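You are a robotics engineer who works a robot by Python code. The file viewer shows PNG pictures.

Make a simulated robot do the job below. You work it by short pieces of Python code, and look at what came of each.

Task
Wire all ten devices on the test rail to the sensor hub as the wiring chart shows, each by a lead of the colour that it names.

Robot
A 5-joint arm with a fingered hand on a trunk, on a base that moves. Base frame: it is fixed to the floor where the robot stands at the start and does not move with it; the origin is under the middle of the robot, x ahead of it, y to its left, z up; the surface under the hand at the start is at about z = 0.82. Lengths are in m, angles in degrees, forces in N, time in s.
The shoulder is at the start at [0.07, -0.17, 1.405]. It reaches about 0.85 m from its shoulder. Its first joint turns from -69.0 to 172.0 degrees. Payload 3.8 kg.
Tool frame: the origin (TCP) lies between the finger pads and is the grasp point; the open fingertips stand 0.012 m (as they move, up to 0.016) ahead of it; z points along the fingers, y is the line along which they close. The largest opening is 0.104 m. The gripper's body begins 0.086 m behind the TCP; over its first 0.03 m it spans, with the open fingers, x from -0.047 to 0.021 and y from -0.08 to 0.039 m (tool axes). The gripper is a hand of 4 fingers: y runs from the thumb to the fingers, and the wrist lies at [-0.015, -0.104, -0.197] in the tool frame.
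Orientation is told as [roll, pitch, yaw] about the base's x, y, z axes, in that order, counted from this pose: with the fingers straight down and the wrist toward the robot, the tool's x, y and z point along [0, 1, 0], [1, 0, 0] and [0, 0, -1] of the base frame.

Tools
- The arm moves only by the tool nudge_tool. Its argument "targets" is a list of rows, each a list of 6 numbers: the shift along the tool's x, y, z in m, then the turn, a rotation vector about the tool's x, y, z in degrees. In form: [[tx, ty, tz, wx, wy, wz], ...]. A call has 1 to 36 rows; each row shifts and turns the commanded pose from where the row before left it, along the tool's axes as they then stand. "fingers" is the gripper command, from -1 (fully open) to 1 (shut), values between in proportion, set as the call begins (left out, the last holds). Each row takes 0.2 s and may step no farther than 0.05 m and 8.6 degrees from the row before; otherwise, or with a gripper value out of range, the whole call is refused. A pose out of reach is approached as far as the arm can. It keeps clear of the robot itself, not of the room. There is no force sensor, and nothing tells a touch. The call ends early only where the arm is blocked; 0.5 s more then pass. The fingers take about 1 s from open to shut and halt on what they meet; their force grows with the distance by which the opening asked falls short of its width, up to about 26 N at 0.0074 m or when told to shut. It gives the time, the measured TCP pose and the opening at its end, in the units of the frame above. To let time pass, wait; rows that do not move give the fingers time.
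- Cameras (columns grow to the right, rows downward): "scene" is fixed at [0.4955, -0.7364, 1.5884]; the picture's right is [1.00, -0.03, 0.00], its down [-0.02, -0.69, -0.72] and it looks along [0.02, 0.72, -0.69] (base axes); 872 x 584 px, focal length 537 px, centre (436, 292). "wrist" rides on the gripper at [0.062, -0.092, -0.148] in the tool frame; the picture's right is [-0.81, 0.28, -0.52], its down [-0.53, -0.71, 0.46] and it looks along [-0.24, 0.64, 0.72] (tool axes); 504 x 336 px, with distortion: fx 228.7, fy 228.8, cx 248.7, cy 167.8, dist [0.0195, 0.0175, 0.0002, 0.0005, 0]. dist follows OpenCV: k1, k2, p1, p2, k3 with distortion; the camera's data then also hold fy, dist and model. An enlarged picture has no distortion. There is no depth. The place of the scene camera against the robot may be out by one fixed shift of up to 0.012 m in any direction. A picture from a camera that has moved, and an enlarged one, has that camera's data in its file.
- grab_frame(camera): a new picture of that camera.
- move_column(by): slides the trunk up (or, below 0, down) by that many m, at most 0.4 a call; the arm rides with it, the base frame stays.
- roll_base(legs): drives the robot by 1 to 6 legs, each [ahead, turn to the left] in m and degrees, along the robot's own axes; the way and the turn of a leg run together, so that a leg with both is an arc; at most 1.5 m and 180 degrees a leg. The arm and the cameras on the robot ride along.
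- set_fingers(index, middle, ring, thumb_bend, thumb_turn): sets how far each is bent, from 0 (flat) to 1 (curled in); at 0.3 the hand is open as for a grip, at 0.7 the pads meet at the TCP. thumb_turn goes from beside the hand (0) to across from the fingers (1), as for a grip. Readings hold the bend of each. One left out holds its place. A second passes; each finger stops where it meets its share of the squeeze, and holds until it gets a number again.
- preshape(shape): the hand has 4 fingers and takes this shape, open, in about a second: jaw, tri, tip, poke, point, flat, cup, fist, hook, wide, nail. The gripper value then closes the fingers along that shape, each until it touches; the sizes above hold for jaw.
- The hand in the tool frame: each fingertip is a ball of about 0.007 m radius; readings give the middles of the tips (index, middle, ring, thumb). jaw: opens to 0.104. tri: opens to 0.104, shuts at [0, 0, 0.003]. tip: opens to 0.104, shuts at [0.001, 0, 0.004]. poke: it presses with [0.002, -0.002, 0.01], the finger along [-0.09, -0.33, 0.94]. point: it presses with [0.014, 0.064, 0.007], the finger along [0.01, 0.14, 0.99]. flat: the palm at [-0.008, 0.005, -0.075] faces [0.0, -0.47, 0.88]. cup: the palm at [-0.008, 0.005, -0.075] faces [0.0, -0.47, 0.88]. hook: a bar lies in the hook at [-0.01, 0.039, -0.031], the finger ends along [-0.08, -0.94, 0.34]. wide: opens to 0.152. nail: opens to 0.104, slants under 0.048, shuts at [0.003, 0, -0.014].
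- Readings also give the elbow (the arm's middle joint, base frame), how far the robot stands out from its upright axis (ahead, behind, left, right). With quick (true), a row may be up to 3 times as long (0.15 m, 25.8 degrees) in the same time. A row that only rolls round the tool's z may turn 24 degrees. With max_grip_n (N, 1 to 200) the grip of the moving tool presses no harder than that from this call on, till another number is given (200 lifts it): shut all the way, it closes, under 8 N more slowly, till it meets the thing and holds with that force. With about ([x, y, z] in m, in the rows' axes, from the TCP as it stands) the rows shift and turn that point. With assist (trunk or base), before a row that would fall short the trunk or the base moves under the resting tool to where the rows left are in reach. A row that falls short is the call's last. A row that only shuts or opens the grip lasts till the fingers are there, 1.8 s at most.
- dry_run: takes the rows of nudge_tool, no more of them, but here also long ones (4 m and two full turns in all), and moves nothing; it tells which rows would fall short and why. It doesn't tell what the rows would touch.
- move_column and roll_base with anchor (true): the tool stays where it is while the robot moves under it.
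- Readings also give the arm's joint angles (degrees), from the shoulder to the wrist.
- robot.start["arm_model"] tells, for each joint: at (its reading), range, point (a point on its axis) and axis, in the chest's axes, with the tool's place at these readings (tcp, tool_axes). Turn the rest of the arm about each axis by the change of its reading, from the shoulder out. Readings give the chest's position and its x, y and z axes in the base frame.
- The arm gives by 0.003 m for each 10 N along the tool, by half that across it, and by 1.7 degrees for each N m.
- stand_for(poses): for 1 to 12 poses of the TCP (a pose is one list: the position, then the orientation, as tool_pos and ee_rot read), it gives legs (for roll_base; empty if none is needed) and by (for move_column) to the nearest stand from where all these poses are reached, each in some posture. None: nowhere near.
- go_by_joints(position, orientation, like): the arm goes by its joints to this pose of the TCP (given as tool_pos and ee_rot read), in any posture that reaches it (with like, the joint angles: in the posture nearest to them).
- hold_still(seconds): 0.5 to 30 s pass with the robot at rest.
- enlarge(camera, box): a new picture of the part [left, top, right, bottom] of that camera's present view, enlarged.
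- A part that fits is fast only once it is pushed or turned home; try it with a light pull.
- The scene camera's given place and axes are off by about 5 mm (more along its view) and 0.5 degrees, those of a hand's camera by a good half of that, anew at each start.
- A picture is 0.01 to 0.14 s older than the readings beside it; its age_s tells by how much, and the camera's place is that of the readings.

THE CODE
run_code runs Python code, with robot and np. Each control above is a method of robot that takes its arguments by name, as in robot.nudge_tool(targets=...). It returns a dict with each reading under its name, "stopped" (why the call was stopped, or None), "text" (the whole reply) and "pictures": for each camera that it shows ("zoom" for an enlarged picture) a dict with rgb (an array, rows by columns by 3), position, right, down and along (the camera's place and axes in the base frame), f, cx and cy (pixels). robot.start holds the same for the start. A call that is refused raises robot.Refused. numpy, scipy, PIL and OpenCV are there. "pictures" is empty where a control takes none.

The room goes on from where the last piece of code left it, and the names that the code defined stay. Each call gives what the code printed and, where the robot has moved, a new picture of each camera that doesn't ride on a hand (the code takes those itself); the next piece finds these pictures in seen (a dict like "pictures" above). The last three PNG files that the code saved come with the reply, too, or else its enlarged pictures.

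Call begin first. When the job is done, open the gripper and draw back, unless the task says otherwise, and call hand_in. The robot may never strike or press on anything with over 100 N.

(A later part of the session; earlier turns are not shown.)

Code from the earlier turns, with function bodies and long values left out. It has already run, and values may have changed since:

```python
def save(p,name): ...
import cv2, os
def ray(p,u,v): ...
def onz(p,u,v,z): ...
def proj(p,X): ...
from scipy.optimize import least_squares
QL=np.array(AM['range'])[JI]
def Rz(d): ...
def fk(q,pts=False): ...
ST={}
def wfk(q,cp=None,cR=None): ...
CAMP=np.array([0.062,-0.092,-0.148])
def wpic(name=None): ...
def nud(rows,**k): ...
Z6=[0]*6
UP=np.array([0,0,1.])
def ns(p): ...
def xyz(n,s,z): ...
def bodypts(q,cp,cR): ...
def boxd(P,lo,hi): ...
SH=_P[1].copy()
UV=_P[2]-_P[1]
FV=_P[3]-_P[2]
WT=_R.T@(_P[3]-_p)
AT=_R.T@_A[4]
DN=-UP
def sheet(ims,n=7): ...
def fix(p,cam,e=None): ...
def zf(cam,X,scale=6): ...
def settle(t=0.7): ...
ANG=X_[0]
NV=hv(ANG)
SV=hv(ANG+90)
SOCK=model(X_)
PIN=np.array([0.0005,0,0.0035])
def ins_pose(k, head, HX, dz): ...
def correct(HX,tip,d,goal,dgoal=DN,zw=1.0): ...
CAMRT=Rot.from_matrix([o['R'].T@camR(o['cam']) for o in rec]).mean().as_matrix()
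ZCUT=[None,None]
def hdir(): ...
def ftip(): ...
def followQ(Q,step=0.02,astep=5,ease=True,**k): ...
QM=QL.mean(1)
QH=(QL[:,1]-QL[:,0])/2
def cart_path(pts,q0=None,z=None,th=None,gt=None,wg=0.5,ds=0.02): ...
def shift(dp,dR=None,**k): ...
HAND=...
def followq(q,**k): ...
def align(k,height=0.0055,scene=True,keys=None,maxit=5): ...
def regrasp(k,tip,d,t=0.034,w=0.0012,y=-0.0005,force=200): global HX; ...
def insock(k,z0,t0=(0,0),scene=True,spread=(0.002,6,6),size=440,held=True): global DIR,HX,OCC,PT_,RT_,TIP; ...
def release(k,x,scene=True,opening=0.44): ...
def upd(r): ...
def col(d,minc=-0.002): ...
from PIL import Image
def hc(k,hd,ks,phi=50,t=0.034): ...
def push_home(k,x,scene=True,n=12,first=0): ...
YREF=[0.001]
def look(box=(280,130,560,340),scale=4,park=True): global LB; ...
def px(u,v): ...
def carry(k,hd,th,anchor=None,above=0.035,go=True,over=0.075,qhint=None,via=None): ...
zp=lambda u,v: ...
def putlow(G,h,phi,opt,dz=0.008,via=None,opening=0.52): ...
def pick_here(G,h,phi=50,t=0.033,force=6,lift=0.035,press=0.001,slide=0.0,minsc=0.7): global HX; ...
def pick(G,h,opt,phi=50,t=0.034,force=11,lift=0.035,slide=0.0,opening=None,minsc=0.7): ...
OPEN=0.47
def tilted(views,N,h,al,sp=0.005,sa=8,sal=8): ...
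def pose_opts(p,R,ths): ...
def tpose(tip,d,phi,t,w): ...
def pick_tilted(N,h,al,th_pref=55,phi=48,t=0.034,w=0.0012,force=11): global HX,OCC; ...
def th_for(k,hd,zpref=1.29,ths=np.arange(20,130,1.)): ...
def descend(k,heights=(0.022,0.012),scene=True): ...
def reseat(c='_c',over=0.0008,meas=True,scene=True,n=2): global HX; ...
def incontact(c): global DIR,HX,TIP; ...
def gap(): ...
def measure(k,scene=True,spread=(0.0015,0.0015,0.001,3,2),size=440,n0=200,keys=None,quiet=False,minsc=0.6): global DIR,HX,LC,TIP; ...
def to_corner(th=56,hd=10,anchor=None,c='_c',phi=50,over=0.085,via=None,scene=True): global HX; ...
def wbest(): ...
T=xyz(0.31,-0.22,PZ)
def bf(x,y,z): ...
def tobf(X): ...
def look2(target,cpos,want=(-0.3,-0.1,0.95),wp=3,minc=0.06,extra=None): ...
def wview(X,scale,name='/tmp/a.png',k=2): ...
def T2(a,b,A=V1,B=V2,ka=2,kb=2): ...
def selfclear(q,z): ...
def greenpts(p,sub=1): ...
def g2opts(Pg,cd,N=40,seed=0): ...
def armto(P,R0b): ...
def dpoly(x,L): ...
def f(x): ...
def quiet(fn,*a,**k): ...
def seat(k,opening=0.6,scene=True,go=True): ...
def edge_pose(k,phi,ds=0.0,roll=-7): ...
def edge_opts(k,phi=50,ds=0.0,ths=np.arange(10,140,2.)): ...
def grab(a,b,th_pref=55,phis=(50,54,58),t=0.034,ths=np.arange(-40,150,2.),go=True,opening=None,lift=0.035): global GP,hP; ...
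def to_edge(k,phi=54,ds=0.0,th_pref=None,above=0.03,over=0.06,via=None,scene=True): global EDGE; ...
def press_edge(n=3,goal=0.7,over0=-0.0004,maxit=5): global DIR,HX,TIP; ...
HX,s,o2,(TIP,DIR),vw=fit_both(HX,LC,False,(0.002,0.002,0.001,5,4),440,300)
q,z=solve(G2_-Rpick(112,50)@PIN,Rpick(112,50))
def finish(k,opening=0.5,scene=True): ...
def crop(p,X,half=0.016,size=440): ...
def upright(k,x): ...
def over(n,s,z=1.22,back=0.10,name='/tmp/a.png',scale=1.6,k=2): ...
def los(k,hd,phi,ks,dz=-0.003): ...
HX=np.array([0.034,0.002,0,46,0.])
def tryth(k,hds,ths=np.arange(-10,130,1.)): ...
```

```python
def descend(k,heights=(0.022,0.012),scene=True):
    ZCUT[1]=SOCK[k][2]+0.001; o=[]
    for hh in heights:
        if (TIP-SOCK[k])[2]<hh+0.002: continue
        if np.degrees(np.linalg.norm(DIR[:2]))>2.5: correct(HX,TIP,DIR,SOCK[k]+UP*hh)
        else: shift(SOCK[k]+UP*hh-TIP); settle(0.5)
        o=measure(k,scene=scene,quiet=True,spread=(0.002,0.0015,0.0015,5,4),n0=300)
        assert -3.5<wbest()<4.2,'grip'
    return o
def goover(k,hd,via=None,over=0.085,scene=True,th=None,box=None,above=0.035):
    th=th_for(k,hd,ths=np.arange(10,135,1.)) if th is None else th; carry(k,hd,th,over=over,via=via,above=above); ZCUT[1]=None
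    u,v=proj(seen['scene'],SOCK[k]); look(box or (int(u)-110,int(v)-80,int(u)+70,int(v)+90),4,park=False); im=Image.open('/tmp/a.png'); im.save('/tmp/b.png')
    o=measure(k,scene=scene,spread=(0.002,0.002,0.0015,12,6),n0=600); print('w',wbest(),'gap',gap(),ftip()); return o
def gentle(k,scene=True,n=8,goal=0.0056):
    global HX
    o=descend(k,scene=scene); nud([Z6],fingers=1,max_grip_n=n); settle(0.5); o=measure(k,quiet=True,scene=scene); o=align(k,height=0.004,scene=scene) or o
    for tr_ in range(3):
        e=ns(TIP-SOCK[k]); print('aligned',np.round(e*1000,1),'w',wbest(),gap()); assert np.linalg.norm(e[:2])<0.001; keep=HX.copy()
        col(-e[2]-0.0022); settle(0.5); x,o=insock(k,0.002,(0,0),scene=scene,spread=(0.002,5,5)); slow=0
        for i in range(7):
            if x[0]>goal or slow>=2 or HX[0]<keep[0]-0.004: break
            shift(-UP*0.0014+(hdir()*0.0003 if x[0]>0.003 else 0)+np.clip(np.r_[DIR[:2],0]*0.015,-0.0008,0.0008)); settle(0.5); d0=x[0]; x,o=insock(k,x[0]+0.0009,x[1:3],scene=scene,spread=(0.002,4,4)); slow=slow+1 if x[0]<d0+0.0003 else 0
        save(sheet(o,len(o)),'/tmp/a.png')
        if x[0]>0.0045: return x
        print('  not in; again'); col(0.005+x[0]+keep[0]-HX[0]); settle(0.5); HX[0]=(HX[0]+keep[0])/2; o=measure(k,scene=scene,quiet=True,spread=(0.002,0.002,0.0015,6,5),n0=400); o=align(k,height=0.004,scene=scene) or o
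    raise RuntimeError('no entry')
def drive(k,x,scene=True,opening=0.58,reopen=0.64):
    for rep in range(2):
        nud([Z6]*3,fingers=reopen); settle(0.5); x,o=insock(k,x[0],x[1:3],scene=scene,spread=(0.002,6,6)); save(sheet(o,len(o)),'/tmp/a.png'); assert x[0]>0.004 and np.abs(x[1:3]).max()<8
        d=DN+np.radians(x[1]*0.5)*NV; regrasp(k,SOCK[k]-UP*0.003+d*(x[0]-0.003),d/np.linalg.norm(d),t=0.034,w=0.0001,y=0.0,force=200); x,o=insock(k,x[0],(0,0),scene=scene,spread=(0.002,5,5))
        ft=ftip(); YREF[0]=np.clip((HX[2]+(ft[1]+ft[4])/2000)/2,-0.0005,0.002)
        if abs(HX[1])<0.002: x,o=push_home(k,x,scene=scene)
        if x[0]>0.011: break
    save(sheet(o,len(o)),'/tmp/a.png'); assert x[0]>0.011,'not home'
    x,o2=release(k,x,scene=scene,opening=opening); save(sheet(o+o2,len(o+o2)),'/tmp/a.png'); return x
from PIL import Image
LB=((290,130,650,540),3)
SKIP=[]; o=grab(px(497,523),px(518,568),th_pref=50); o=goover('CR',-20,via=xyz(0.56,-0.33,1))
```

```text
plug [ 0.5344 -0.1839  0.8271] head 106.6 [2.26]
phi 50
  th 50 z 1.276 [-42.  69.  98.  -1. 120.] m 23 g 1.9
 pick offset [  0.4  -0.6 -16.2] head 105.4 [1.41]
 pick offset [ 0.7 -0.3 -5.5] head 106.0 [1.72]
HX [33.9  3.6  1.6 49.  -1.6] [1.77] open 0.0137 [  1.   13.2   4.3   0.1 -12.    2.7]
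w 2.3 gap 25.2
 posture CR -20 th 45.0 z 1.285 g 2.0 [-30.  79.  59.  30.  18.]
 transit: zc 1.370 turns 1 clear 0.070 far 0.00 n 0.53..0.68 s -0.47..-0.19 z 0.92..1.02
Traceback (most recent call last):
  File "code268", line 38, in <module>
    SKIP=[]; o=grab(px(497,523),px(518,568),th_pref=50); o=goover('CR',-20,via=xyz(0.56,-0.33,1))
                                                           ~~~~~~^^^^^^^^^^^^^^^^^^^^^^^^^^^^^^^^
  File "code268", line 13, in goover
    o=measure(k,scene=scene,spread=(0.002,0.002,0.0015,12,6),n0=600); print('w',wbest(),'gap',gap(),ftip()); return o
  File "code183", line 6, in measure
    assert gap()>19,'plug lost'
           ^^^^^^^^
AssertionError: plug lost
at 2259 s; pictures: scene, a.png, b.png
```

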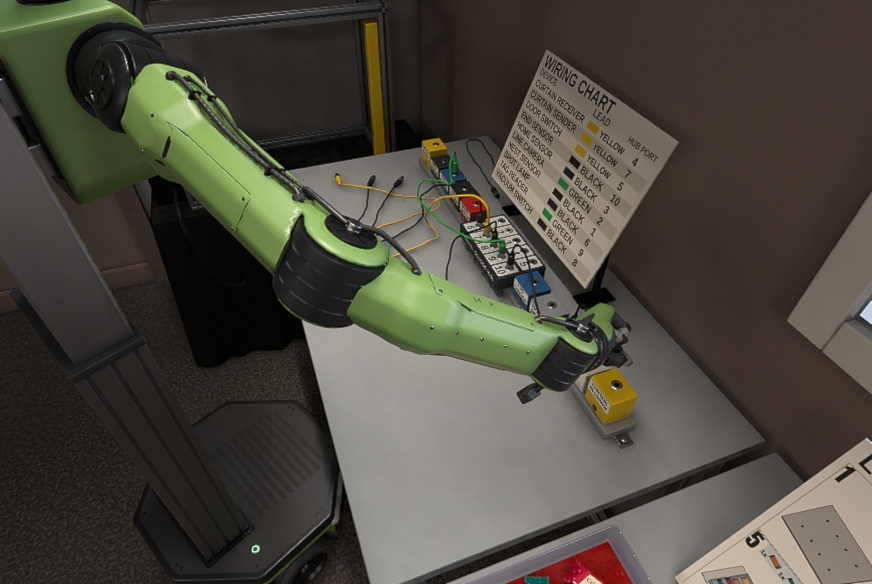

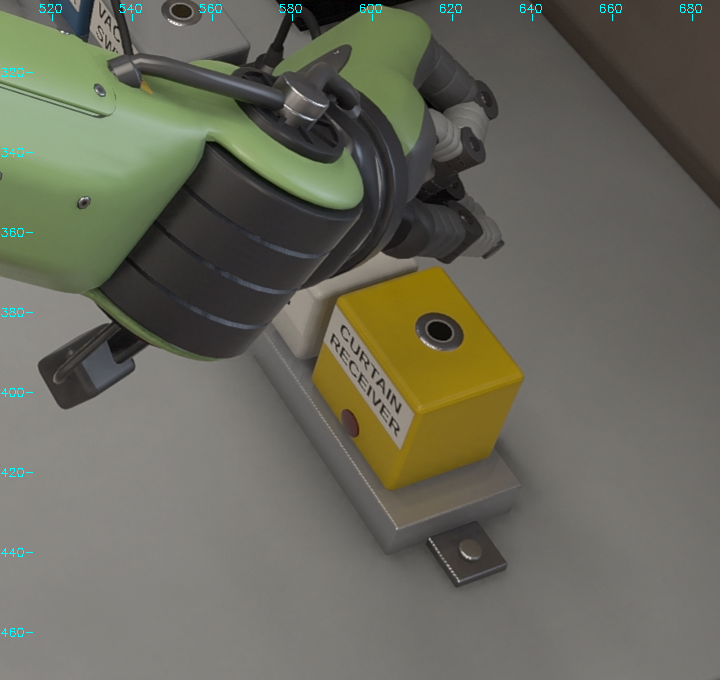

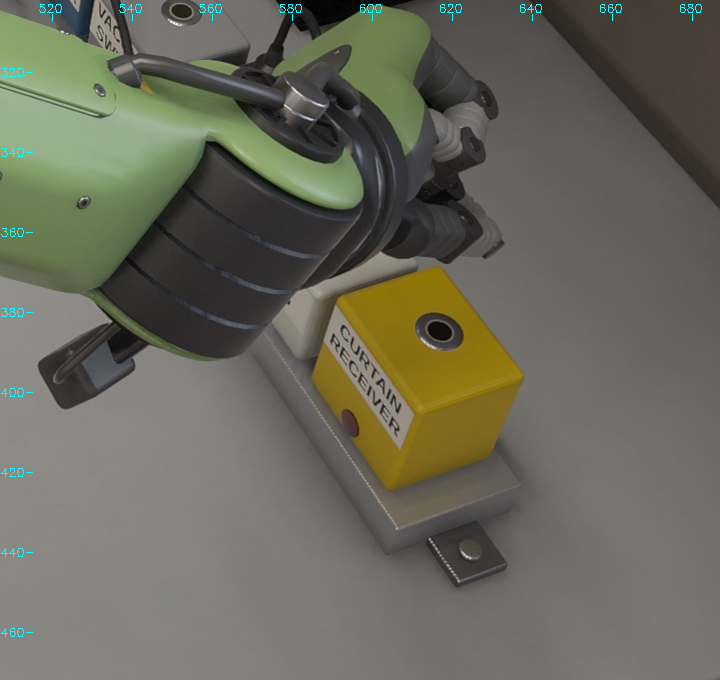

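```python
col(0.1); p=wpic(); save(cv2.resize(np.clip(255*(p['rgb']/255.)**0.6,0,255).astype(np.uint8),None,fx=2,fy=2,interpolation=cv2.INTER_CUBIC),'/tmp/b.png')
col(1.47-ST['cp'][2]); settle(0.5); look((130,280,700,584),2.5,park=False)
```

```text
at 2263 s; pictures: scene, b.png, a.png
```

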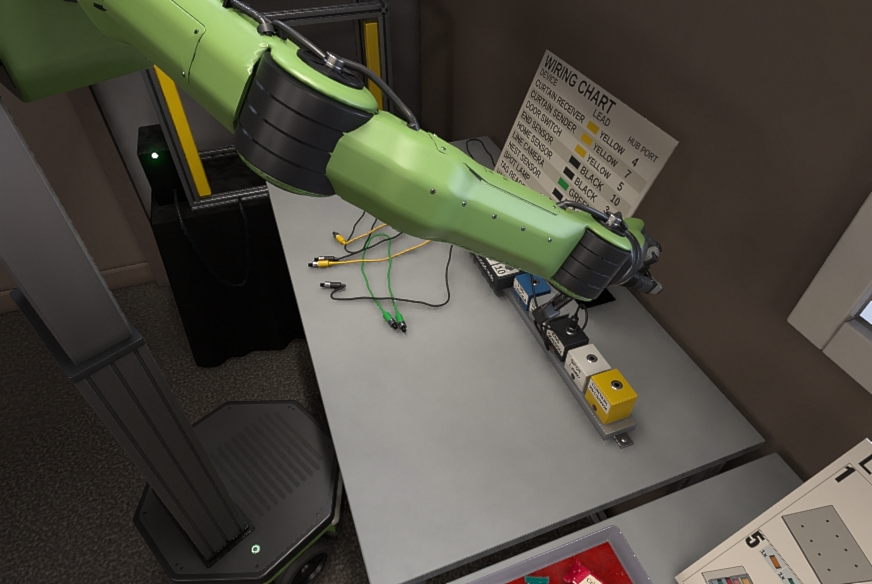

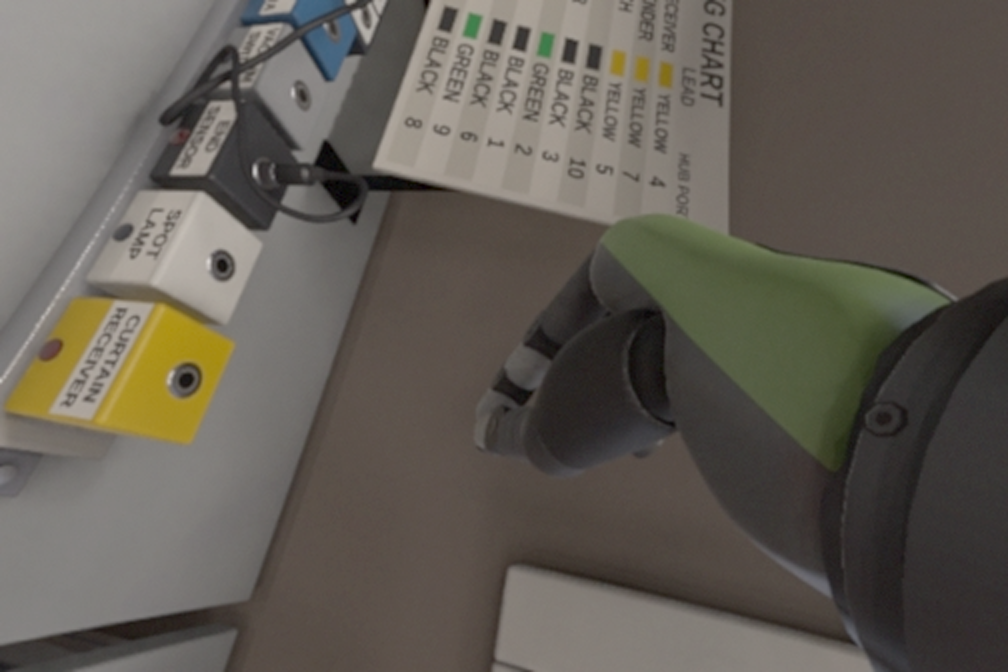

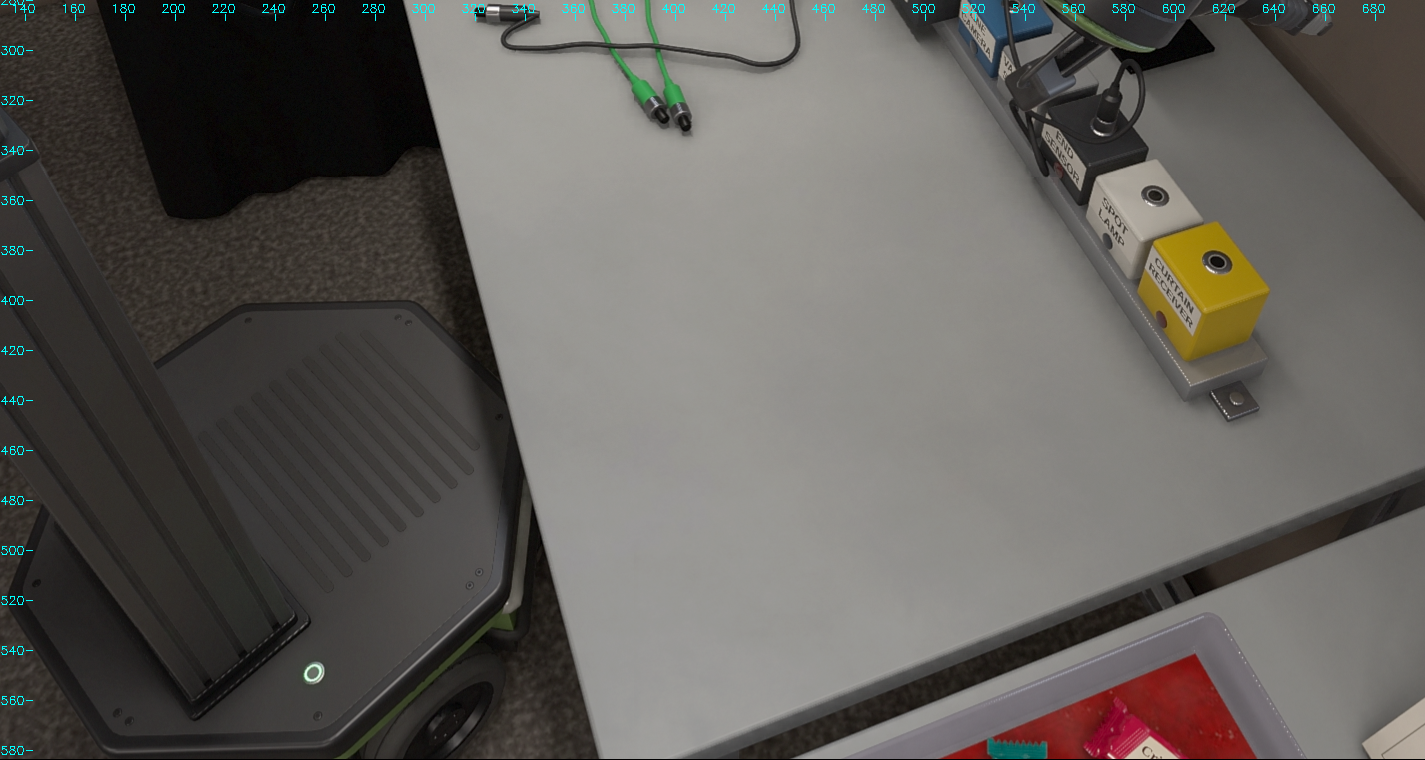

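```python
def gam(p,g=0.55,k=2): return cv2.resize(np.clip(255*(p['rgb']/255.)**g,0,255).astype(np.uint8),None,fx=k,fy=k,interpolation=cv2.INTER_CUBIC)
T=xyz(0.25,-0.58,0.0); q=look2(T,xyz(0.03,-0.5,1.15),want=(-0.4,-0.15,0.9),wp=4,minc=0.1); followq(q); settle(0.5)
p=wpic(); save(gam(p),'/tmp/a.png')
```

```text
Traceback (most recent call last):
  File "code270", line 2, in <module>
    T=xyz(0.25,-0.58,0.0); q=look2(T,xyz(0.03,-0.5,1.15),want=(-0.4,-0.15,0.9),wp=4,minc=0.1); followq(q); settle(0.5)
                             ~~~~~^^^^^^^^^^^^^^^^^^^^^^^^^^^^^^^^^^^^^^^^^^^^^^^^^^^^^^^^^^^
  File "code208", line 12, in look2
    p,R=wfk(best_[1]); print('look',best_,'tool',tobf(p),'cam',tobf(p+R@CAMP)); return best_[1]
            ~~~~~^^^
TypeError: 'NoneType' object is not subscriptable
at 2263 s; pictures: none, as the robot has not moved
```

```python
nud([Z6],fingers=OPEN,max_grip_n=11)
Q=cart_path([xyz(0.5,-0.42,1.15),xyz(0.35,-0.4,1.12)]); followQ(Q,step=0.03)
q=look2(T,xyz(0.03,-0.5,1.15),want=(-0.4,-0.15,0.9),wp=4,minc=0.08); followq(q); settle(0.5)
p=wpic(); save(gam(p),'/tmp/a.png')
```

```text
wp [ 0.5  -0.42  1.15] err 0.000 [-49.  87.  46.  92.  27.] g [ 0.32 -0.37  0.87] clear 0.208 lim 17
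  wp [ 0.35 -0.4   1.12] err 0.000 [-56.  75.  52. 106.  34.] g [-0.01 -0.67  0.74] clear 0.276 lim 9
look (np.float64(0.11632271945857749), array([-62.    ,  36.9358,  25.4985,  38.7001,  80.9381]), np.float64(0.11335652398850718)) tool [-0.287 -0.557  0.909] cam [-0.251 -0.482  1.074]
at 2274 s; pictures: scene, a.png
```

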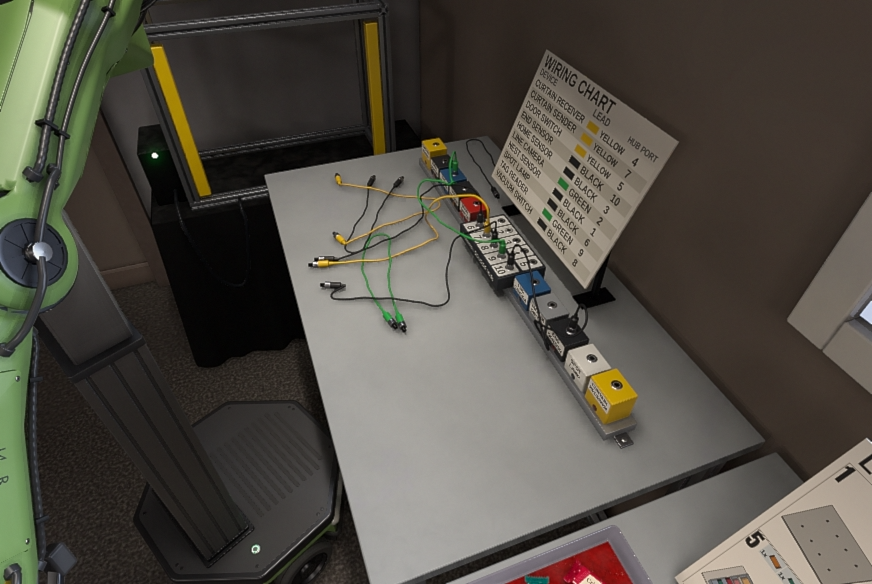

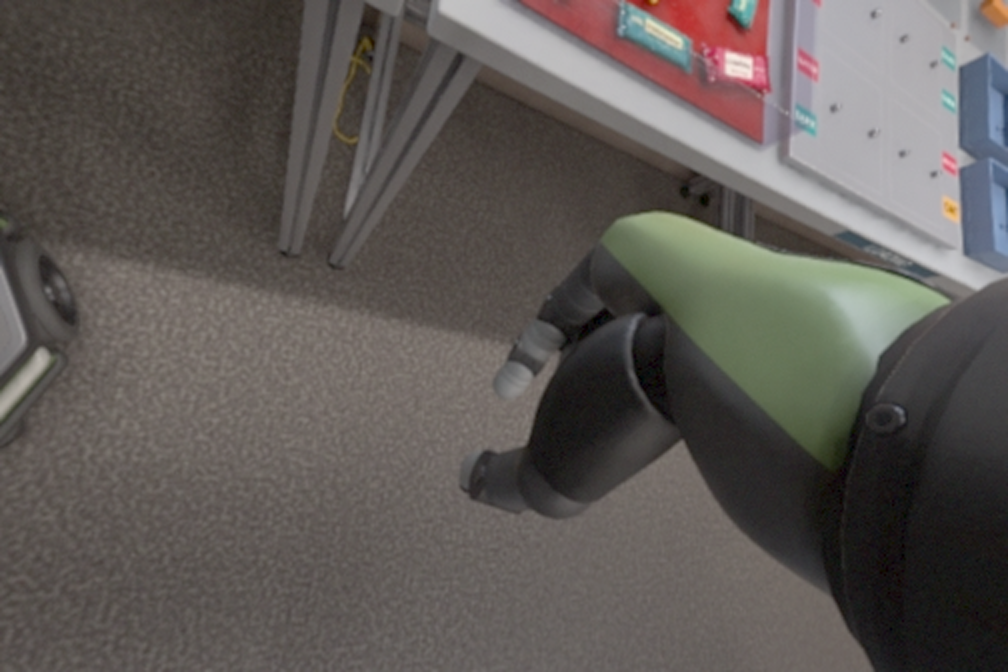

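```python
for nm,(u,v) in dict(leg1=(291,253),leg2=(338,266),loop=(347,141),top=(367,42),leg3=(695,190)).items(): print(nm,np.round(ns(onz(p,u/2,v/2,0.0)),3))
X=onz(p,352/2,90/2,0.0); pY=wview(X,4,'/tmp/a.png',k=2); print(np.round(ns(np.array(pY['position'])),3))
```

```text
leg1 [ 0.286 -0.572  0.   ]
leg2 [ 0.284 -0.672  0.   ]
loop [ 0.586 -0.637  0.   ]
top [ 0.854 -0.638  0.   ]
leg3 [ 0.879 -1.795  0.   ]
[-0.017 -0.572  1.078]
at 2274 s; pictures: a.png
```

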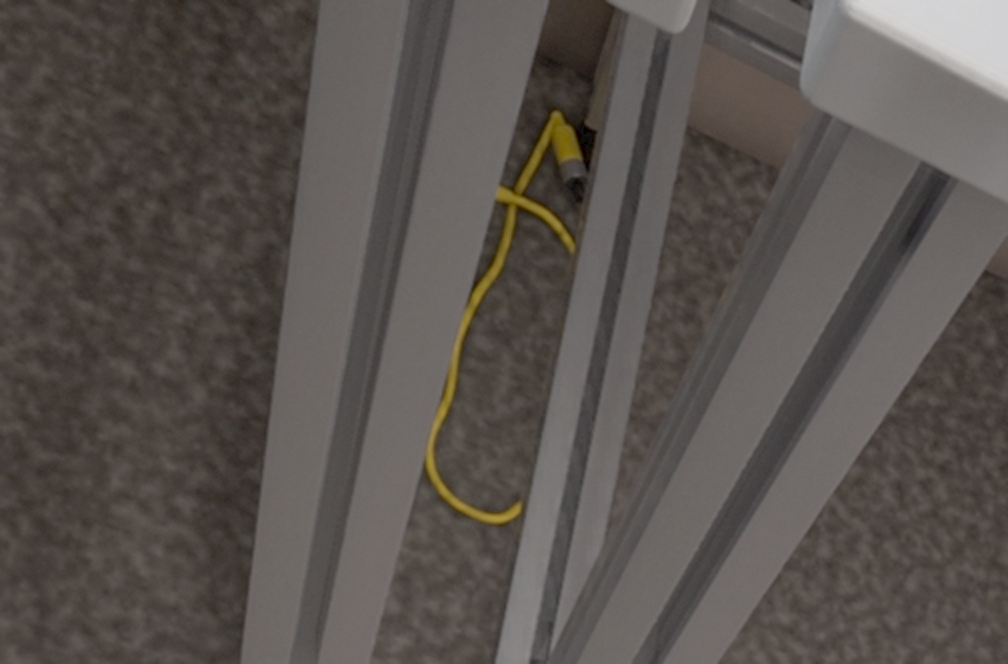

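```python
print(np.round(ns(ST['cp']),3),ST['th'],np.round(ST['q']))
upd(robot.roll_base(legs=[[-0.36,0]])); print(np.round(ns(ST['cp']),3),ST['th'])
Q=cart_path([bf(0.05,-0.5,0.92),bf(0.3,-0.35,0.95)]); followQ(Q,step=0.04,astep=7)
upd(robot.roll_base(legs=[[0,float(15-ST['th'])]])); print(np.round(ns(ST['cp']),3),ST['th'],np.round(ns(ST['p']),3),ST['r']['stands out'])
```

```text
[-0.007 -0.03   1.47 ] 45.008102924159985 [-63.  38.  27.  38.  81.]
[-0.327 -0.191  1.47 ] 45.210664745473295
  wp [-0.059 -0.616  0.92 ] err 0.000 [-44.  43.  33.  72.  87.] g [-0.66 -0.09  0.75] clear 0.284 lim 9
  wp [ 0.097 -0.37   0.95 ] err 0.000 [-22.  29.  48.  71.  87.] g [-0.86 -0.44  0.26] clear 0.163 lim 23
[-0.326 -0.188  1.469] 14.952087082940606 [-0.051 -0.557  0.949] [0.323, 0.272, 0.309, 0.496]
at 2284 s; pictures: scene
```

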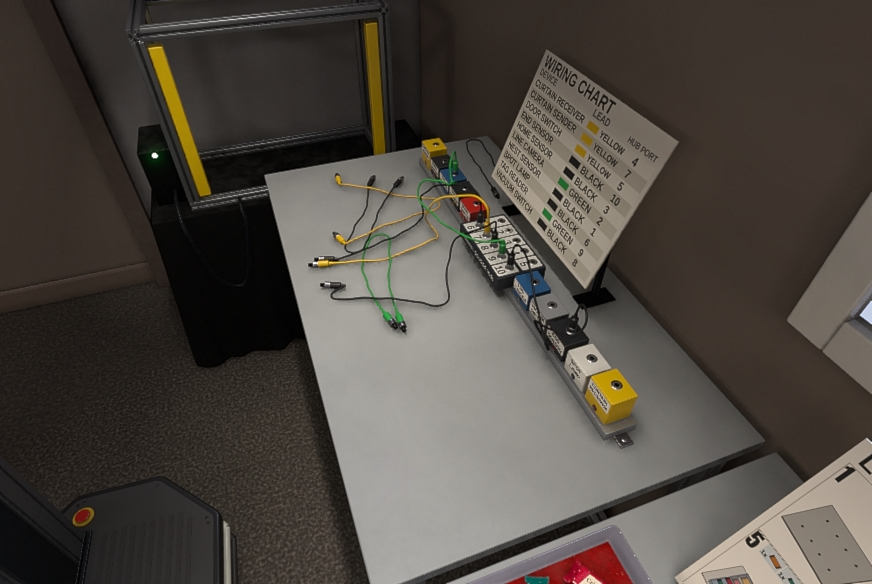

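```python
upd(robot.move_column(by=-0.3)); upd(robot.move_column(by=-0.2))
def uclear(q,cp,cR):
    S=bodypts(q,cp,cR); P=ns(S[:,:3]); r=S[:,3]
    return np.minimum(np.min([boxd(P,a,b) for a,b in UB],0),0.92-P[:,0])-r
UB=[((0.235,-1.9,0.72),(0.92,0.5,0.82)),((0.262,-0.70,0),(0.31,-0.548,0.8)),((0.84,-0.70,0),(0.90,-0.548,0.8)),((0.262,-0.70,0.10),(0.9,-0.548,0.25)),((0.84,-0.7,0.10),(0.9,0.5,0.25)),((0.262,0.43,0),(0.9,0.5,0.8))]
def look3(target,cpos,want=(-0.4,-0.15,0.9),wp=4,minc=0.05,N=20):
    best_=None; rng=np.random.default_rng(1); want=np.array(want)/np.linalg.norm(want)
    for i in range(N):
        q0=ST['q'] if i==0 else rng.uniform([-60,10,20,-90,-160],[60,110,130,90,160])
        def f(q):
            p,R=wfk(q); c=p+R@CAMP; d=R.T@(np.array(target)-c); d/=np.linalg.norm(d)
            return np.r_[(c-cpos)*wp,(d-CAMRT@want)*3,(q-ST['q'])*1e-3]
        s=least_squares(f,np.clip(q0,QL[:,0]+5,QL[:,1]-5),bounds=(QL[:,0]+4,QL[:,1]-4))
        Qs=[ST['q']+(s.x-ST['q'])*t for t in np.linspace(0,1,15)]
        mc=min(min(uclear(q,ST['cp'],ST['cR']).min(),selfclear(q,ST['cp'][2])[:len(HAND)].min(),(lambda S:(S[:,2]-S[:,3]).min())(bodypts(q,ST['cp'],ST['cR']))) for q in Qs)
        if mc>minc and(best_ is None or s.cost<best_[0]): best_=(s.cost,s.x,mc)
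    p,R=wfk(best_[1]); print('look',best_,'cam',np.round(ns(p+R@CAMP),3)); return best_[1]
T=xyz(0.72,-0.58,0.05); q=look3(T,xyz(0.0,-0.25,0.5)); followQ([q],step=0.04,astep=7); settle(0.5)
pU1=wview(T,1.3,'/tmp/a.png',k=2); pU2=wview(T,4,'/tmp/b.png',k=2)
```

```text
look (np.float64(0.106436663770383), array([-20.9037, -19.    ,  85.1759,  -2.4277, 168.    ]), np.float64(0.10736500303183942)) cam [-0.056 -0.322  0.5  ]
at 2295 s; pictures: scene, a.png, b.png
```

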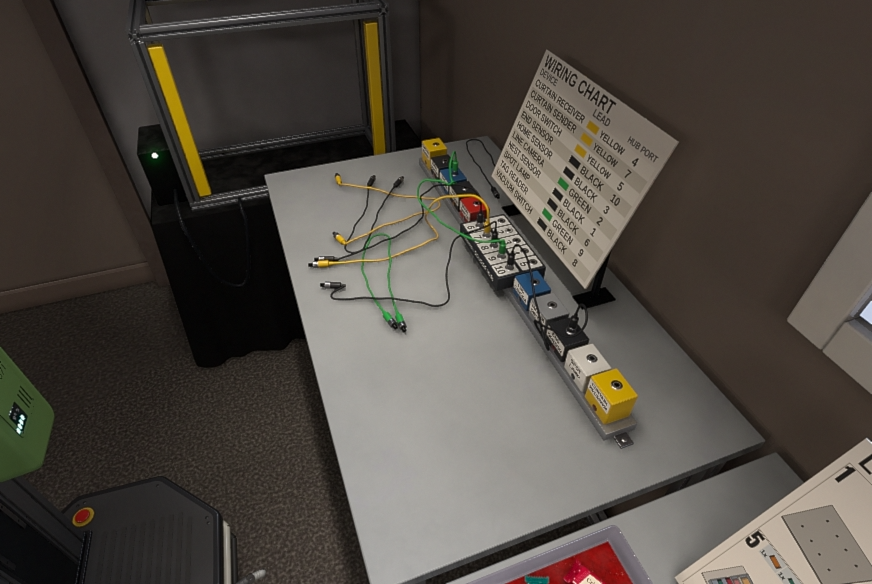

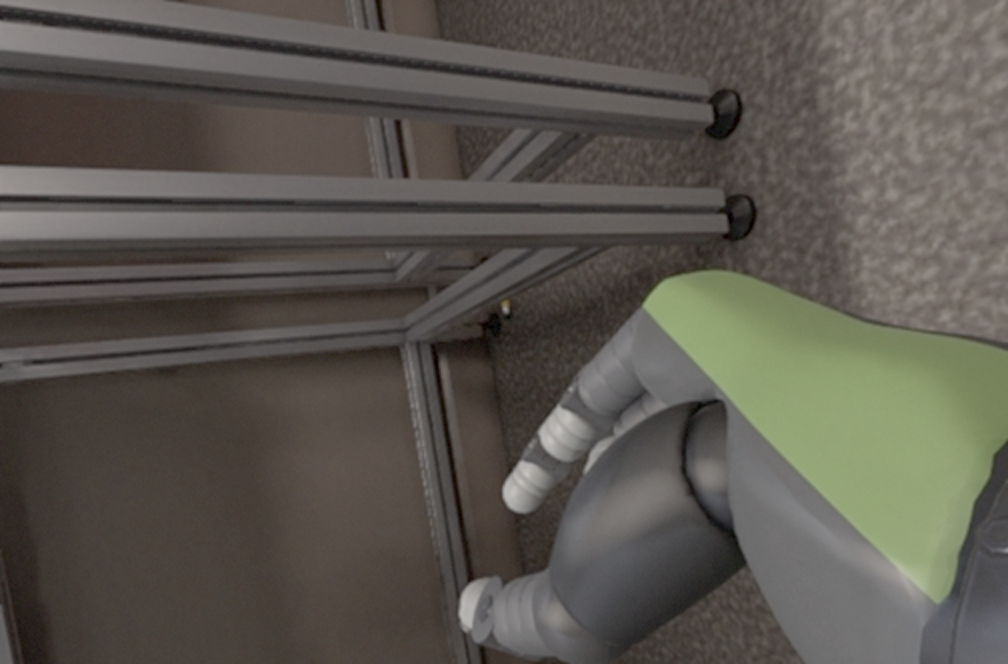

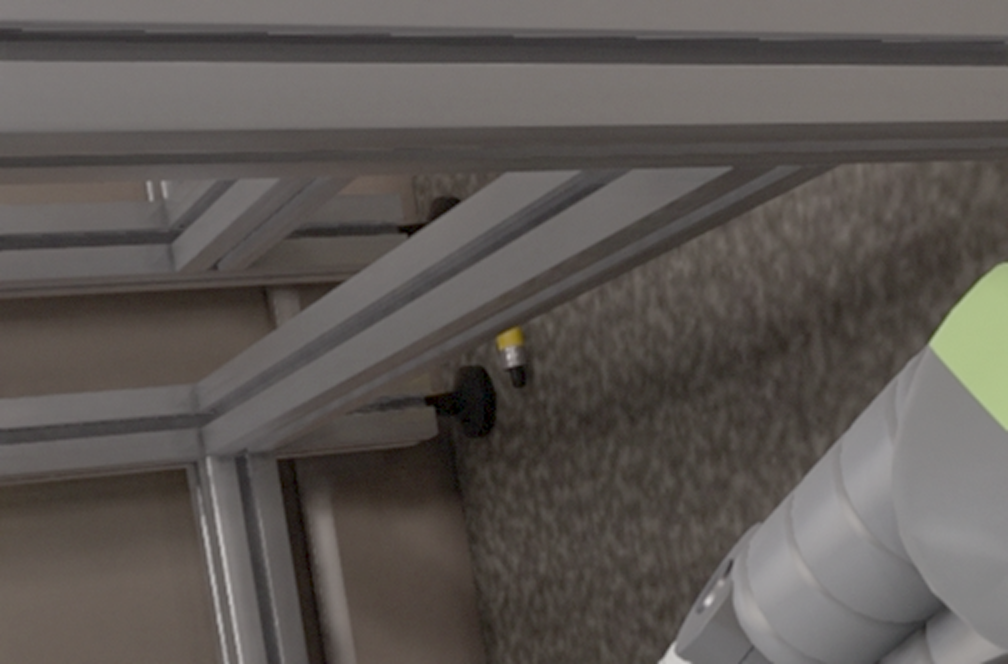

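```python
def onplane(p,u,v,axis,val):
    o,d=ray(p,u,v); o_,d_=ns(o),ns(d); t=(val-o_[axis])/d_[axis]; return o_+d_*t
h=lambda u,v:(u/2-0.25,v/2-0.25)
print('rear foot',np.round(onplane(pU2,*h(478,400),2,0.005),3),'plug tip',np.round(onplane(pU2,*h(519,386),2,0.007),3),'body',np.round(onplane(pU2,*h(510,335),2,0.007),3))
print('front foot',np.round(onplane(pU1,*h(740,216),2,0.005),3),np.round(onplane(pU1,*h(727,113),2,0.005),3))
for nm,uv in (('bar top inner rear',(200,425)),('bar bottom inner rear',(275,452)),('bar bottom inner front',(830,168)),('bar top inner front',(735,168))): print(nm,np.round(onplane(pU2,*h(*uv),1,-0.555),3))
for nm,uv in (('rear bar top',(205,660)),('rear bar bottom',(305,660))): print(nm,np.round(onplane(pU2,*h(*uv),0,0.84),3))
print('wall foot',np.round(onplane(pU2,*h(482,660),2,0.0),3))
pU3=wview(xyz(0.26,-0.3,0.72),1.0,'/tmp/a.png',k=2)
```

```text
rear foot [ 0.849 -0.564  0.005] plug tip [ 0.792 -0.561  0.007] body [ 0.793 -0.59   0.007]
front foot [ 0.292 -0.564  0.005] [ 0.291 -0.662  0.005]
bar top inner rear [ 0.792 -0.555  0.195]
bar bottom inner rear [ 0.928 -0.555  0.107]
bar bottom inner front [ 0.357 -0.555  0.114]
bar top inner front [ 0.354 -0.555  0.153]
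rear bar top [ 0.84  -0.435  0.198]
rear bar bottom [ 0.84  -0.427  0.141]
wall foot [ 0.909 -0.411  0.   ]
at 2295 s; pictures: a.png
```

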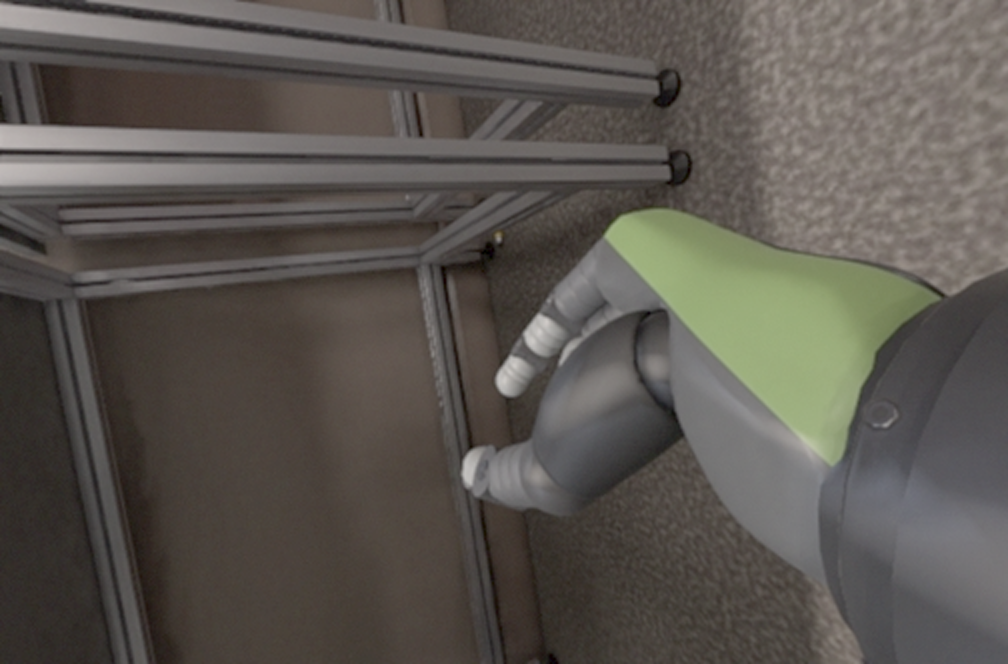

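```python
ps=fix(seen['scene'],'scene'); b0=xyz(-0.007,-0.03,0); R0b=Rz(30.57); zt=1.2325-0.001-0.135-0.008
def bp(u,v,axis,val):
    o,d=ray(ps,u,v); o=R0b.T@(o-b0); d=R0b.T@d; X=o+d*(val-o[axis])/d[axis]; return np.round(X-[0,0,zt],3)
print('trunk z',zt)
print('shoulder px',proj(ps,b0+R0b@np.array([0.07,-0.17,zt])))
for nm,uv,y in (('neck base',(126,165),0),('neck top',(95,85),0),('head front low',(163,67),-0.05),('head front low c',(150,60),0),('head bottom',(122,107),-0.08),('head rear',(38,35),-0.02),('head top',(85,0),0)): print(nm,bp(*uv,1,y))
zc=bp(126,168,1,0)[2]+zt
for nm,uv in (('FL',(160,134)),('RL',(57,158)),('FR',(196,192)),('RR',(82,226))): print(nm,bp(*uv,2,zc))
print('chest bottom RR',bp(130,318,1,-0.12))
print(ST['r']['stands out'],ST['r']['trunk travel left (down, up)'],ST['cp'][2])
print(UV,FV,np.linalg.norm(UV),np.linalg.norm(FV),SH,AT,WT)
```

```text
trunk z 1.0885
shoulder px [183.5606 264.3882]
neck base [0.052 0.    0.081]
neck top [0.057 0.    0.202]
head front low [ 0.142 -0.05   0.225]
head front low c [0.134 0.    0.22 ]
head bottom [ 0.076 -0.08   0.197]
head rear [ 0.021 -0.02   0.278]
head top [0.085 0.    0.303]
FL [0.117 0.085 0.077]
RL [-0.035  0.087  0.077]
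FR [ 0.123 -0.122  0.077]
RR [-0.025 -0.126  0.077]
chest bottom RR [-0.029 -0.12  -0.1  ]
[0.41, 0.272, 0.309, 0.309] [-0.422, 0.518] 0.9691
[ 0.0297 -0.0001 -0.3395] [-0.0297 -0.0001 -0.2835] 0.34079749118794866 0.2850102454298793 [ 0.0699 -0.1692  0.0001] [-0.      0.6018  0.7986] [-0.015  -0.1045 -0.1972]
at 2295 s; pictures: none, as the robot has not moved
```

```python
UB=[((0.235,-1.9,0.785),(0.92,0.5,0.82)),((0.27,-1.9,0.74),(0.92,0.5,0.79)),((0.271,-0.684,0),(0.313,-0.543,0.8)),((0.828,-0.684,0),(0.87,-0.543,0.8)),((0.271,-0.684,0.135),(0.87,-0.543,0.19)),((0.828,-0.7,0.135),(0.87,0.5,0.2)),((0.271,0.43,0),(0.9,0.5,0.8))]
def gridbox(a,b,n=(3,3,5)): return np.array(np.meshgrid(*[np.linspace(a[i],b[i],n[i]) for i in range(3)])).reshape(3,-1).T
TRK=np.vstack([gridbox((-0.035,-0.125,-0.1),(0.125,0.125,0.085)),gridbox((0.02,-0.035,0.085),(0.09,0.035,0.2)),gridbox((0.015,-0.105,0.19),(0.15,0.105,0.33),(3,3,8))])
COLM=gridbox((-0.21,-0.135,0.76),(-0.04,0.135,0.81),(3,3,2))
OCT=np.array([(0.27,-0.13),(0.2,-0.2),(0.13,-0.27),(0,-0.3),(-0.13,-0.27),(-0.2,-0.2),(-0.275,-0.13),(-0.275,0),(0.27,0)]); OCT=np.vstack([OCT,OCT*[1,-1]]); OCT=np.c_[OCT,np.full(len(OCT),0.15)]
def ubd(P): P=ns(P); return np.minimum(np.min([boxd(P,a,b) for a,b in UB],0),0.905-P[:,0])
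def uclear(q,cp,cR): S=bodypts(q,cp,cR); return ubd(S[:,:3])-S[:,3]
def rclear(cp,cR):
    b=np.r_[cp[:2],0]; return ubd(cp+TRK@cR.T).min(),ubd(b+COLM@cR.T).min(),ubd(b+OCT@cR.T).min()
def unpack(x): return x[:5],np.r_[xyz(x[5],x[6],0)[:2],x[8]],Rz(x[7])
GA=xyz(0.793,-0.586,0.0092); dA=SV.copy()
def fA(x):
    q,cp,cR=unpack(x); p,R=wfk(q,cp,cR); S=bodypts(q,cp,cR); c=ubd(S[:,:3])-S[:,3]; fl=S[2:,2]-S[2:,3]; rc=np.array(rclear(cp,cR)); sc=selfclear(q,cp[2])
    return np.r_[(p+R@PIN-GA)*300,R[2,1]*20,(R[:,1]@dA)*2.0,np.minimum(c[:len(HAND)]-0.015,0)*150,np.minimum(c[len(HAND):]-0.03,0)*100,np.minimum(fl-0.006,0)*150,np.minimum(rc-0.03,0)*100,np.minimum(sc[len(HAND)+3:]-0.01,0)*50,np.maximum(np.abs(q-QM)-(QH-12),0)*0.08,min(cp[2]-0.575,0)*100,min(q[2]-22,0)*0.05]
rng=np.random.default_rng(0); OA=[]
import time; t0=time.time()
for i in range(40):
    x0=np.r_[rng.uniform([-40,20,10,-100,-160],[70,100,50,100,160]),rng.uniform(0.0,0.06),rng.uniform(-0.3,-0.15),rng.uniform(20,130),0.58]
    s=least_squares(fA,x0,x_scale=[10]*5+[0.05,0.05,10,0.05],max_nfev=50)
    if not any(np.abs(o[1][:5]-s.x[:5]).max()<10 for o in OA): OA.append((s.cost,s.x))
    if time.time()-t0>60: break
OA.sort(key=lambda o:o[0])
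def showA(x):
    q,cp,cR=unpack(x); p,R=wfk(q,cp,cR); c=uclear(q,cp,cR); S=bodypts(q,cp,cR)
    print(np.round(q),'base %.3f %.3f th %.0f z %.3f'%tuple(x[5:]),'err %.1f'%(1000*np.linalg.norm(p+R@PIN-GA)),'toolz',np.round(ns(R[:,2]),2),'y',np.round(ns(R[:,1]),2),'clr hand %.3f arm %.3f floor %.3f'%(c[:len(HAND)].min(),c[len(HAND):].min(),(S[2:,2]-S[2:,3]).min()),np.round(rclear(cp,cR),3))
for c,x in OA[:6]: print('%.2f'%c,end=' '); showA(x)
```

```text
2.20 [ -22.   42.   18.  -40. -162.] base 0.077 -0.341 th 99 z 0.585 err 1.0 toolz [ 0.76 -0.13 -0.63] y [-0.17 -0.99  0.01] clr hand 0.018 arm 0.029 floor 0.002 [0.029 0.031 0.029]
2.50 [  3.  46.  19. -53. 171.] base 0.049 -0.360 th 84 z 0.572 err 0.7 toolz [ 0.63 -0.19 -0.75] y [-0.29 -0.96 -0.  ] clr hand 0.012 arm 0.039 floor 0.008 [0.029 0.079 0.029]
3.89 [-30.  46.  19. -29.  69.] base 0.050 -0.383 th 108 z 0.568 err 5.6 toolz [ 0.13 -0.77 -0.63] y [ 0.98  0.19 -0.02] clr hand 0.005 arm 0.024 floor 0.011 [0.078 0.051 0.025]
7.08 [-14.  51.  23. -32.  52.] base 0.019 -0.384 th 94 z 0.561 err 7.7 toolz [ 0.09 -0.73 -0.67] y [ 0.99  0.16 -0.04] clr hand 0.004 arm 0.020 floor 0.013 [0.077 0.095 0.022]
16.05 [-36.  53.  48. -37.  65.] base 0.099 -0.243 th 83 z 0.562 err 9.9 toolz [ 0.04 -0.72 -0.69] y [ 0.99  0.09 -0.04] clr hand 0.004 arm 0.025 floor 0.014 [-0.008  0.031  0.067]
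16.96 [ 20.  30.  34.  -2. -32.] base 0.244 -0.012 th 19 z 0.570 err 4.0 toolz [ 0.23 -0.75 -0.62] y [ 0.95  0.3  -0.02] clr hand 0.007 arm 0.009 floor 0.009 [-0.02   0.029  0.145]
at 2295 s; pictures: none, as the robot has not moved
```

```python
GA=xyz(0.793,-0.583,0.0092)
def fA2(x,yaw):
    q,cp,cR=unpack(x); p,R=wfk(q,cp,cR); S=bodypts(q,cp,cR); c=ubd(S[:,:3])-S[:,3]; fl=S[2:,2]-S[2:,3]; rc=np.array(rclear(cp,cR)); sc=selfclear(q,cp[2])
    return np.r_[(p+R@PIN-GA)*600,R[2,1]*20,(R[:,1]@SV-np.sin(np.radians(yaw)))*20.0,np.minimum(c[:len(HAND)]-0.015,0)*100,np.minimum(c[len(HAND):]-0.03,0)*100,np.minimum(fl-0.006,0)*150,np.minimum(rc-0.03,0)*100,np.minimum(sc[len(HAND)+3:]-0.01,0)*50,np.maximum(np.abs(q-QM)-(QH-10),0)*0.08,min(cp[2]-0.57,0)*100,min(q[2]-25,0)*0.05]
XA={}
for yaw in (10,20,30,40):
    s=least_squares(fA2,OA[2][1],args=(yaw,),x_scale=[10]*5+[0.05,0.05,10,0.05],max_nfev=100); XA[yaw]=s.x; print(yaw,'%.2f'%s.cost,end=' '); showA(s.x); q,cp,cR=unpack(s.x); print('   ',np.round(uclear(q,cp,cR)*1000))
```

```text
10 2.58 [-33.  47.  25. -32.  71.] base 0.054 -0.376 th 106 z 0.564 err 1.3 toolz [ 0.14 -0.77 -0.63] y [ 0.98  0.18 -0.  ] clr hand 0.001 arm 0.025 floor 0.010 [0.07  0.048 0.026]
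    [ 11.  45.   4.   1.  13.  57.  67.  72.  69.  61.  13.  31.  12.  32.   9.  23.  24.  21. 109.  37. 106. 127. 101.  98. 119. 134.  96.  58.  34.  25.]
20 4.55 [-37.  47.  27. -30.  69.] base 0.048 -0.385 th 108 z 0.560 err 1.2 toolz [ 0.18 -0.77 -0.61] y [ 0.96  0.27 -0.06] clr hand 0.003 arm 0.018 floor 0.009 [0.08  0.052 0.025]
    [ 11.  45.   6.   3.  18.  57.  68.  73.  70.  60.  14.  31.  11.  31.  13.  28.  25.  17. 100.  30. 112. 121.  94.  89. 111. 126.  92.  52.  26.  18.]
30 10.84 [-37.  46.  24. -27.  64.] base 0.041 -0.406 th 111 z 0.557 err 1.2 toolz [ 0.23 -0.79 -0.56] y [ 0.93  0.36 -0.13] clr hand 0.007 arm 0.015 floor 0.007 [0.09  0.049 0.02 ]
    [ 12.  44.   7.   7.  23.  57.  68.  74.  70.  61.  15.  32.  10.  30.  19.  34.  30.  18.  94.  27. 118. 113.  88.  83. 105. 120.  89.  50.  24.  15.]
40 21.06 [-38.  46.  22. -22.  62.] base 0.036 -0.413 th 113 z 0.555 err 1.4 toolz [ 0.26 -0.78 -0.57] y [ 0.89  0.42 -0.16] clr hand 0.009 arm 0.007 floor 0.006 [0.096 0.049 0.021]
    [ 12.  43.   9.  10.  27.  57.  68.  75.  68.  58.  16.  32.  10.  30.  21.  37.  28.  12.  84.  19. 123. 112.  86.  79. 101. 116.  88.  47.  18.   7.]
at 2295 s; pictures: none, as the robot has not moved
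```

```python
xa=XA[10].copy(); qA=xa[:5]; ZL=0.58
qT=np.array([-15,60,85,-20,70.])
def chk(q,n,s,th,z):
    cp=np.r_[xyz(n,s,0)[:2],z]; cR=Rz(th); S=bodypts(q,cp,cR); P=ns(S[:,:3])
    return np.r_[(ubd(S[:,:3])-S[:,3]).min(),(S[:,2]-S[:,3]).min(),selfclear(q,z)[:len(HAND)].min(),rclear(cp,cR),(P[:,1]+S[:,3]).max()]
def simdrive(legs,q,z,st=None):
    n,s=ns(ST['cp'])[:2] if st is None else st[:2]; th=ST['th'] if st is None else st[2]
    for d,t in legs:
        C=[]
        for i in range(20):
            th+=t/20; a=np.radians(th-t/40-ANG); n+=d/20*np.cos(a); s+=d/20*np.sin(a); C.append(chk(q,n,s,th,z))
        C=np.array(C); print((d,t),'-> %.3f %.3f th %.1f'%(n,s,th),'arm,floor,self,trunk,column,base',np.round(C[:,:6].min(0),3),'max s %.2f'%C[:,6].max())
    return n,s,th
print(np.round(wfk(qT,np.array([0,0,ZL]),np.eye(3))[0],3))
print([np.round(chk(ST['q']+(qT-ST['q'])*t,*ns(ST['cp'])[:2],ST['th'],ST['cp'][2])[:3],2).tolist() for t in np.linspace(0,1,6)])
print([np.round(chk(qT,*ns(ST['cp'])[:2],ST['th'],z)[:4],2).tolist() for z in np.linspace(ST['cp'][2],ZL,5)])
LEGS=[(0,ANG+12-ST['th']),(0.30,0),(0,43),(0.175,0),(0,32.4),(-0.385,0)]
st=simdrive(LEGS,qT,ZL)
```

```text
[ 0.491 -0.57   0.182]
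[[0.25, 0.34, 0.11], [0.2, 0.36, 0.14], [0.17, 0.39, 0.21], [0.15, 0.43, 0.29], [0.14, 0.48, 0.37], [0.16, 0.55, 0.46]]
[[0.16, 0.55, 0.46, 0.43], [0.16, 0.45, 0.37, 0.43], [0.16, 0.36, 0.3, 0.43], [0.16, 0.26, 0.24, 0.41], [0.16, 0.16, 0.21, 0.4]]
(0, np.float64(15.599163030140984)) -> -0.325 -0.188 th 30.6 arm,floor,self,trunk,column,base [-0.028  0.162  0.205  0.391  0.571  0.394] max s -0.26
(0.3, 0) -> -0.031 -0.126 th 30.6 arm,floor,self,trunk,column,base [-0.079  0.162  0.205  0.098  0.277  0.216] max s -0.20
(0, 43) -> -0.031 -0.126 th 73.6 arm,floor,self,trunk,column,base [-0.058  0.162  0.205  0.083  0.179  0.215] max s -0.03
(0.175, 0) -> 0.069 0.017 th 73.6 arm,floor,self,trunk,column,base [-0.013  0.162  0.205 -0.006  0.078  0.193] max s 0.11
(0, 32.4) -> 0.069 0.017 th 106.0 arm,floor,self,trunk,column,base [-0.055  0.162  0.205 -0.004  0.033  0.16 ] max s 0.51
(-0.385, 0) -> 0.052 -0.367 th 106.0 arm,floor,self,trunk,column,base [-0.044  0.162  0.205  0.055  0.034  0.027] max s 0.49
at 2295 s; pictures: none, as the robot has not moved
```

```python
def fT(q):
    p,R,P,A=fk(q,True); S=bodypts(q,np.array([0,0,ZL]),np.eye(3)); sc=selfclear(q,ZL); rad=np.linalg.norm(S[:,:2],axis=1)+S[:,3]
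    ch=boxd(S[:,:3],(-0.04,-0.125,ZL-0.1),(0.125,0.125,ZL+0.09))-S[:,3]; idx=np.r_[np.arange(len(HAND)),np.arange(len(HAND)+3,len(S))]
    return np.r_[np.maximum(rad-0.40,0)*10,np.minimum(sc[idx]-0.04,0)*60,np.minimum(ch[idx]-0.05,0)*60,np.maximum(S[:,2]+S[:,3]-0.68,0)*60,np.maximum(np.abs(q-QM)-(QH-12),0)*0.05,(q-qA)*0.004]
res=sorted([least_squares(fT,np.array(q0,float)) for q0 in ([-20,60,120,40,70],[-40,70,130,60,70],[0,60,120,60,0],[-50,50,110,-60,70])],key=lambda s:s.cost)
for s in res: p_,R_,P_,A_=fk(s.x,True); S=bodypts(s.x,np.array([0,0,ZL]),np.eye(3)); print('%.2f'%s.cost,np.round(s.x),'tcp',np.round(p_+[0,0,ZL],2),'elbow',np.round(P_[2]+[0,0,ZL],2),'rad %.2f'%(np.linalg.norm(S[:,:2],axis=1)+S[:,3]).max())
qT=res[0].x
LEGS=[(0,ANG+24-ST['th']),(0.31,0),(0,36),(0.18,0),(0,30),(-0.455,0),(0,-2.6)]
st=simdrive(LEGS,qT,ZL)
```

```text
0.23 [-23.  33. 136.  32.  61.] tcp [ 0.35 -0.1   0.49] elbow [-0.02 -0.35  0.31] rad 0.43
0.23 [-23.  33. 136.  32.  61.] tcp [ 0.35 -0.1   0.49] elbow [-0.02 -0.35  0.31] rad 0.43
0.23 [-23.  33. 136.  32.  61.] tcp [ 0.35 -0.1   0.49] elbow [-0.02 -0.35  0.31] rad 0.43
0.37 [-50.  28.  79.  21.  91.] tcp [ 0.14 -0.31 -0.03] elbow [-0.14 -0.33  0.37] rad 0.43
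(0, np.float64(27.59916303014098)) -> -0.325 -0.188 th 42.6 arm,floor,self,trunk,column,base [0.281 0.232 0.066 0.38  0.541 0.394] max s -0.12
(0.31, 0) -> -0.041 -0.062 th 42.6 arm,floor,self,trunk,column,base [0.162 0.232 0.066 0.097 0.258 0.281] max s 0.00
(0, 36) -> -0.041 -0.062 th 78.6 arm,floor,self,trunk,column,base [0.131 0.232 0.066 0.093 0.18  0.273] max s 0.20
(0.18, 0) -> 0.049 0.094 th 78.6 arm,floor,self,trunk,column,base [0.071 0.232 0.066 0.021 0.09  0.135] max s 0.36
(0, 30) -> 0.049 0.094 th 108.6 arm,floor,self,trunk,column,base [0.    0.232 0.066 0.023 0.051 0.104] max s 0.46
(-0.455, 0) -> 0.049 -0.361 th 108.6 arm,floor,self,trunk,column,base [0.021 0.232 0.066 0.081 0.051 0.022] max s 0.44
(0, -2.6) -> 0.049 -0.361 th 106.0 arm,floor,self,trunk,column,base [0.092 0.232 0.066 0.075 0.052 0.023] max s 0.01
at 2295 s; pictures: none, as the robot has not moved
```

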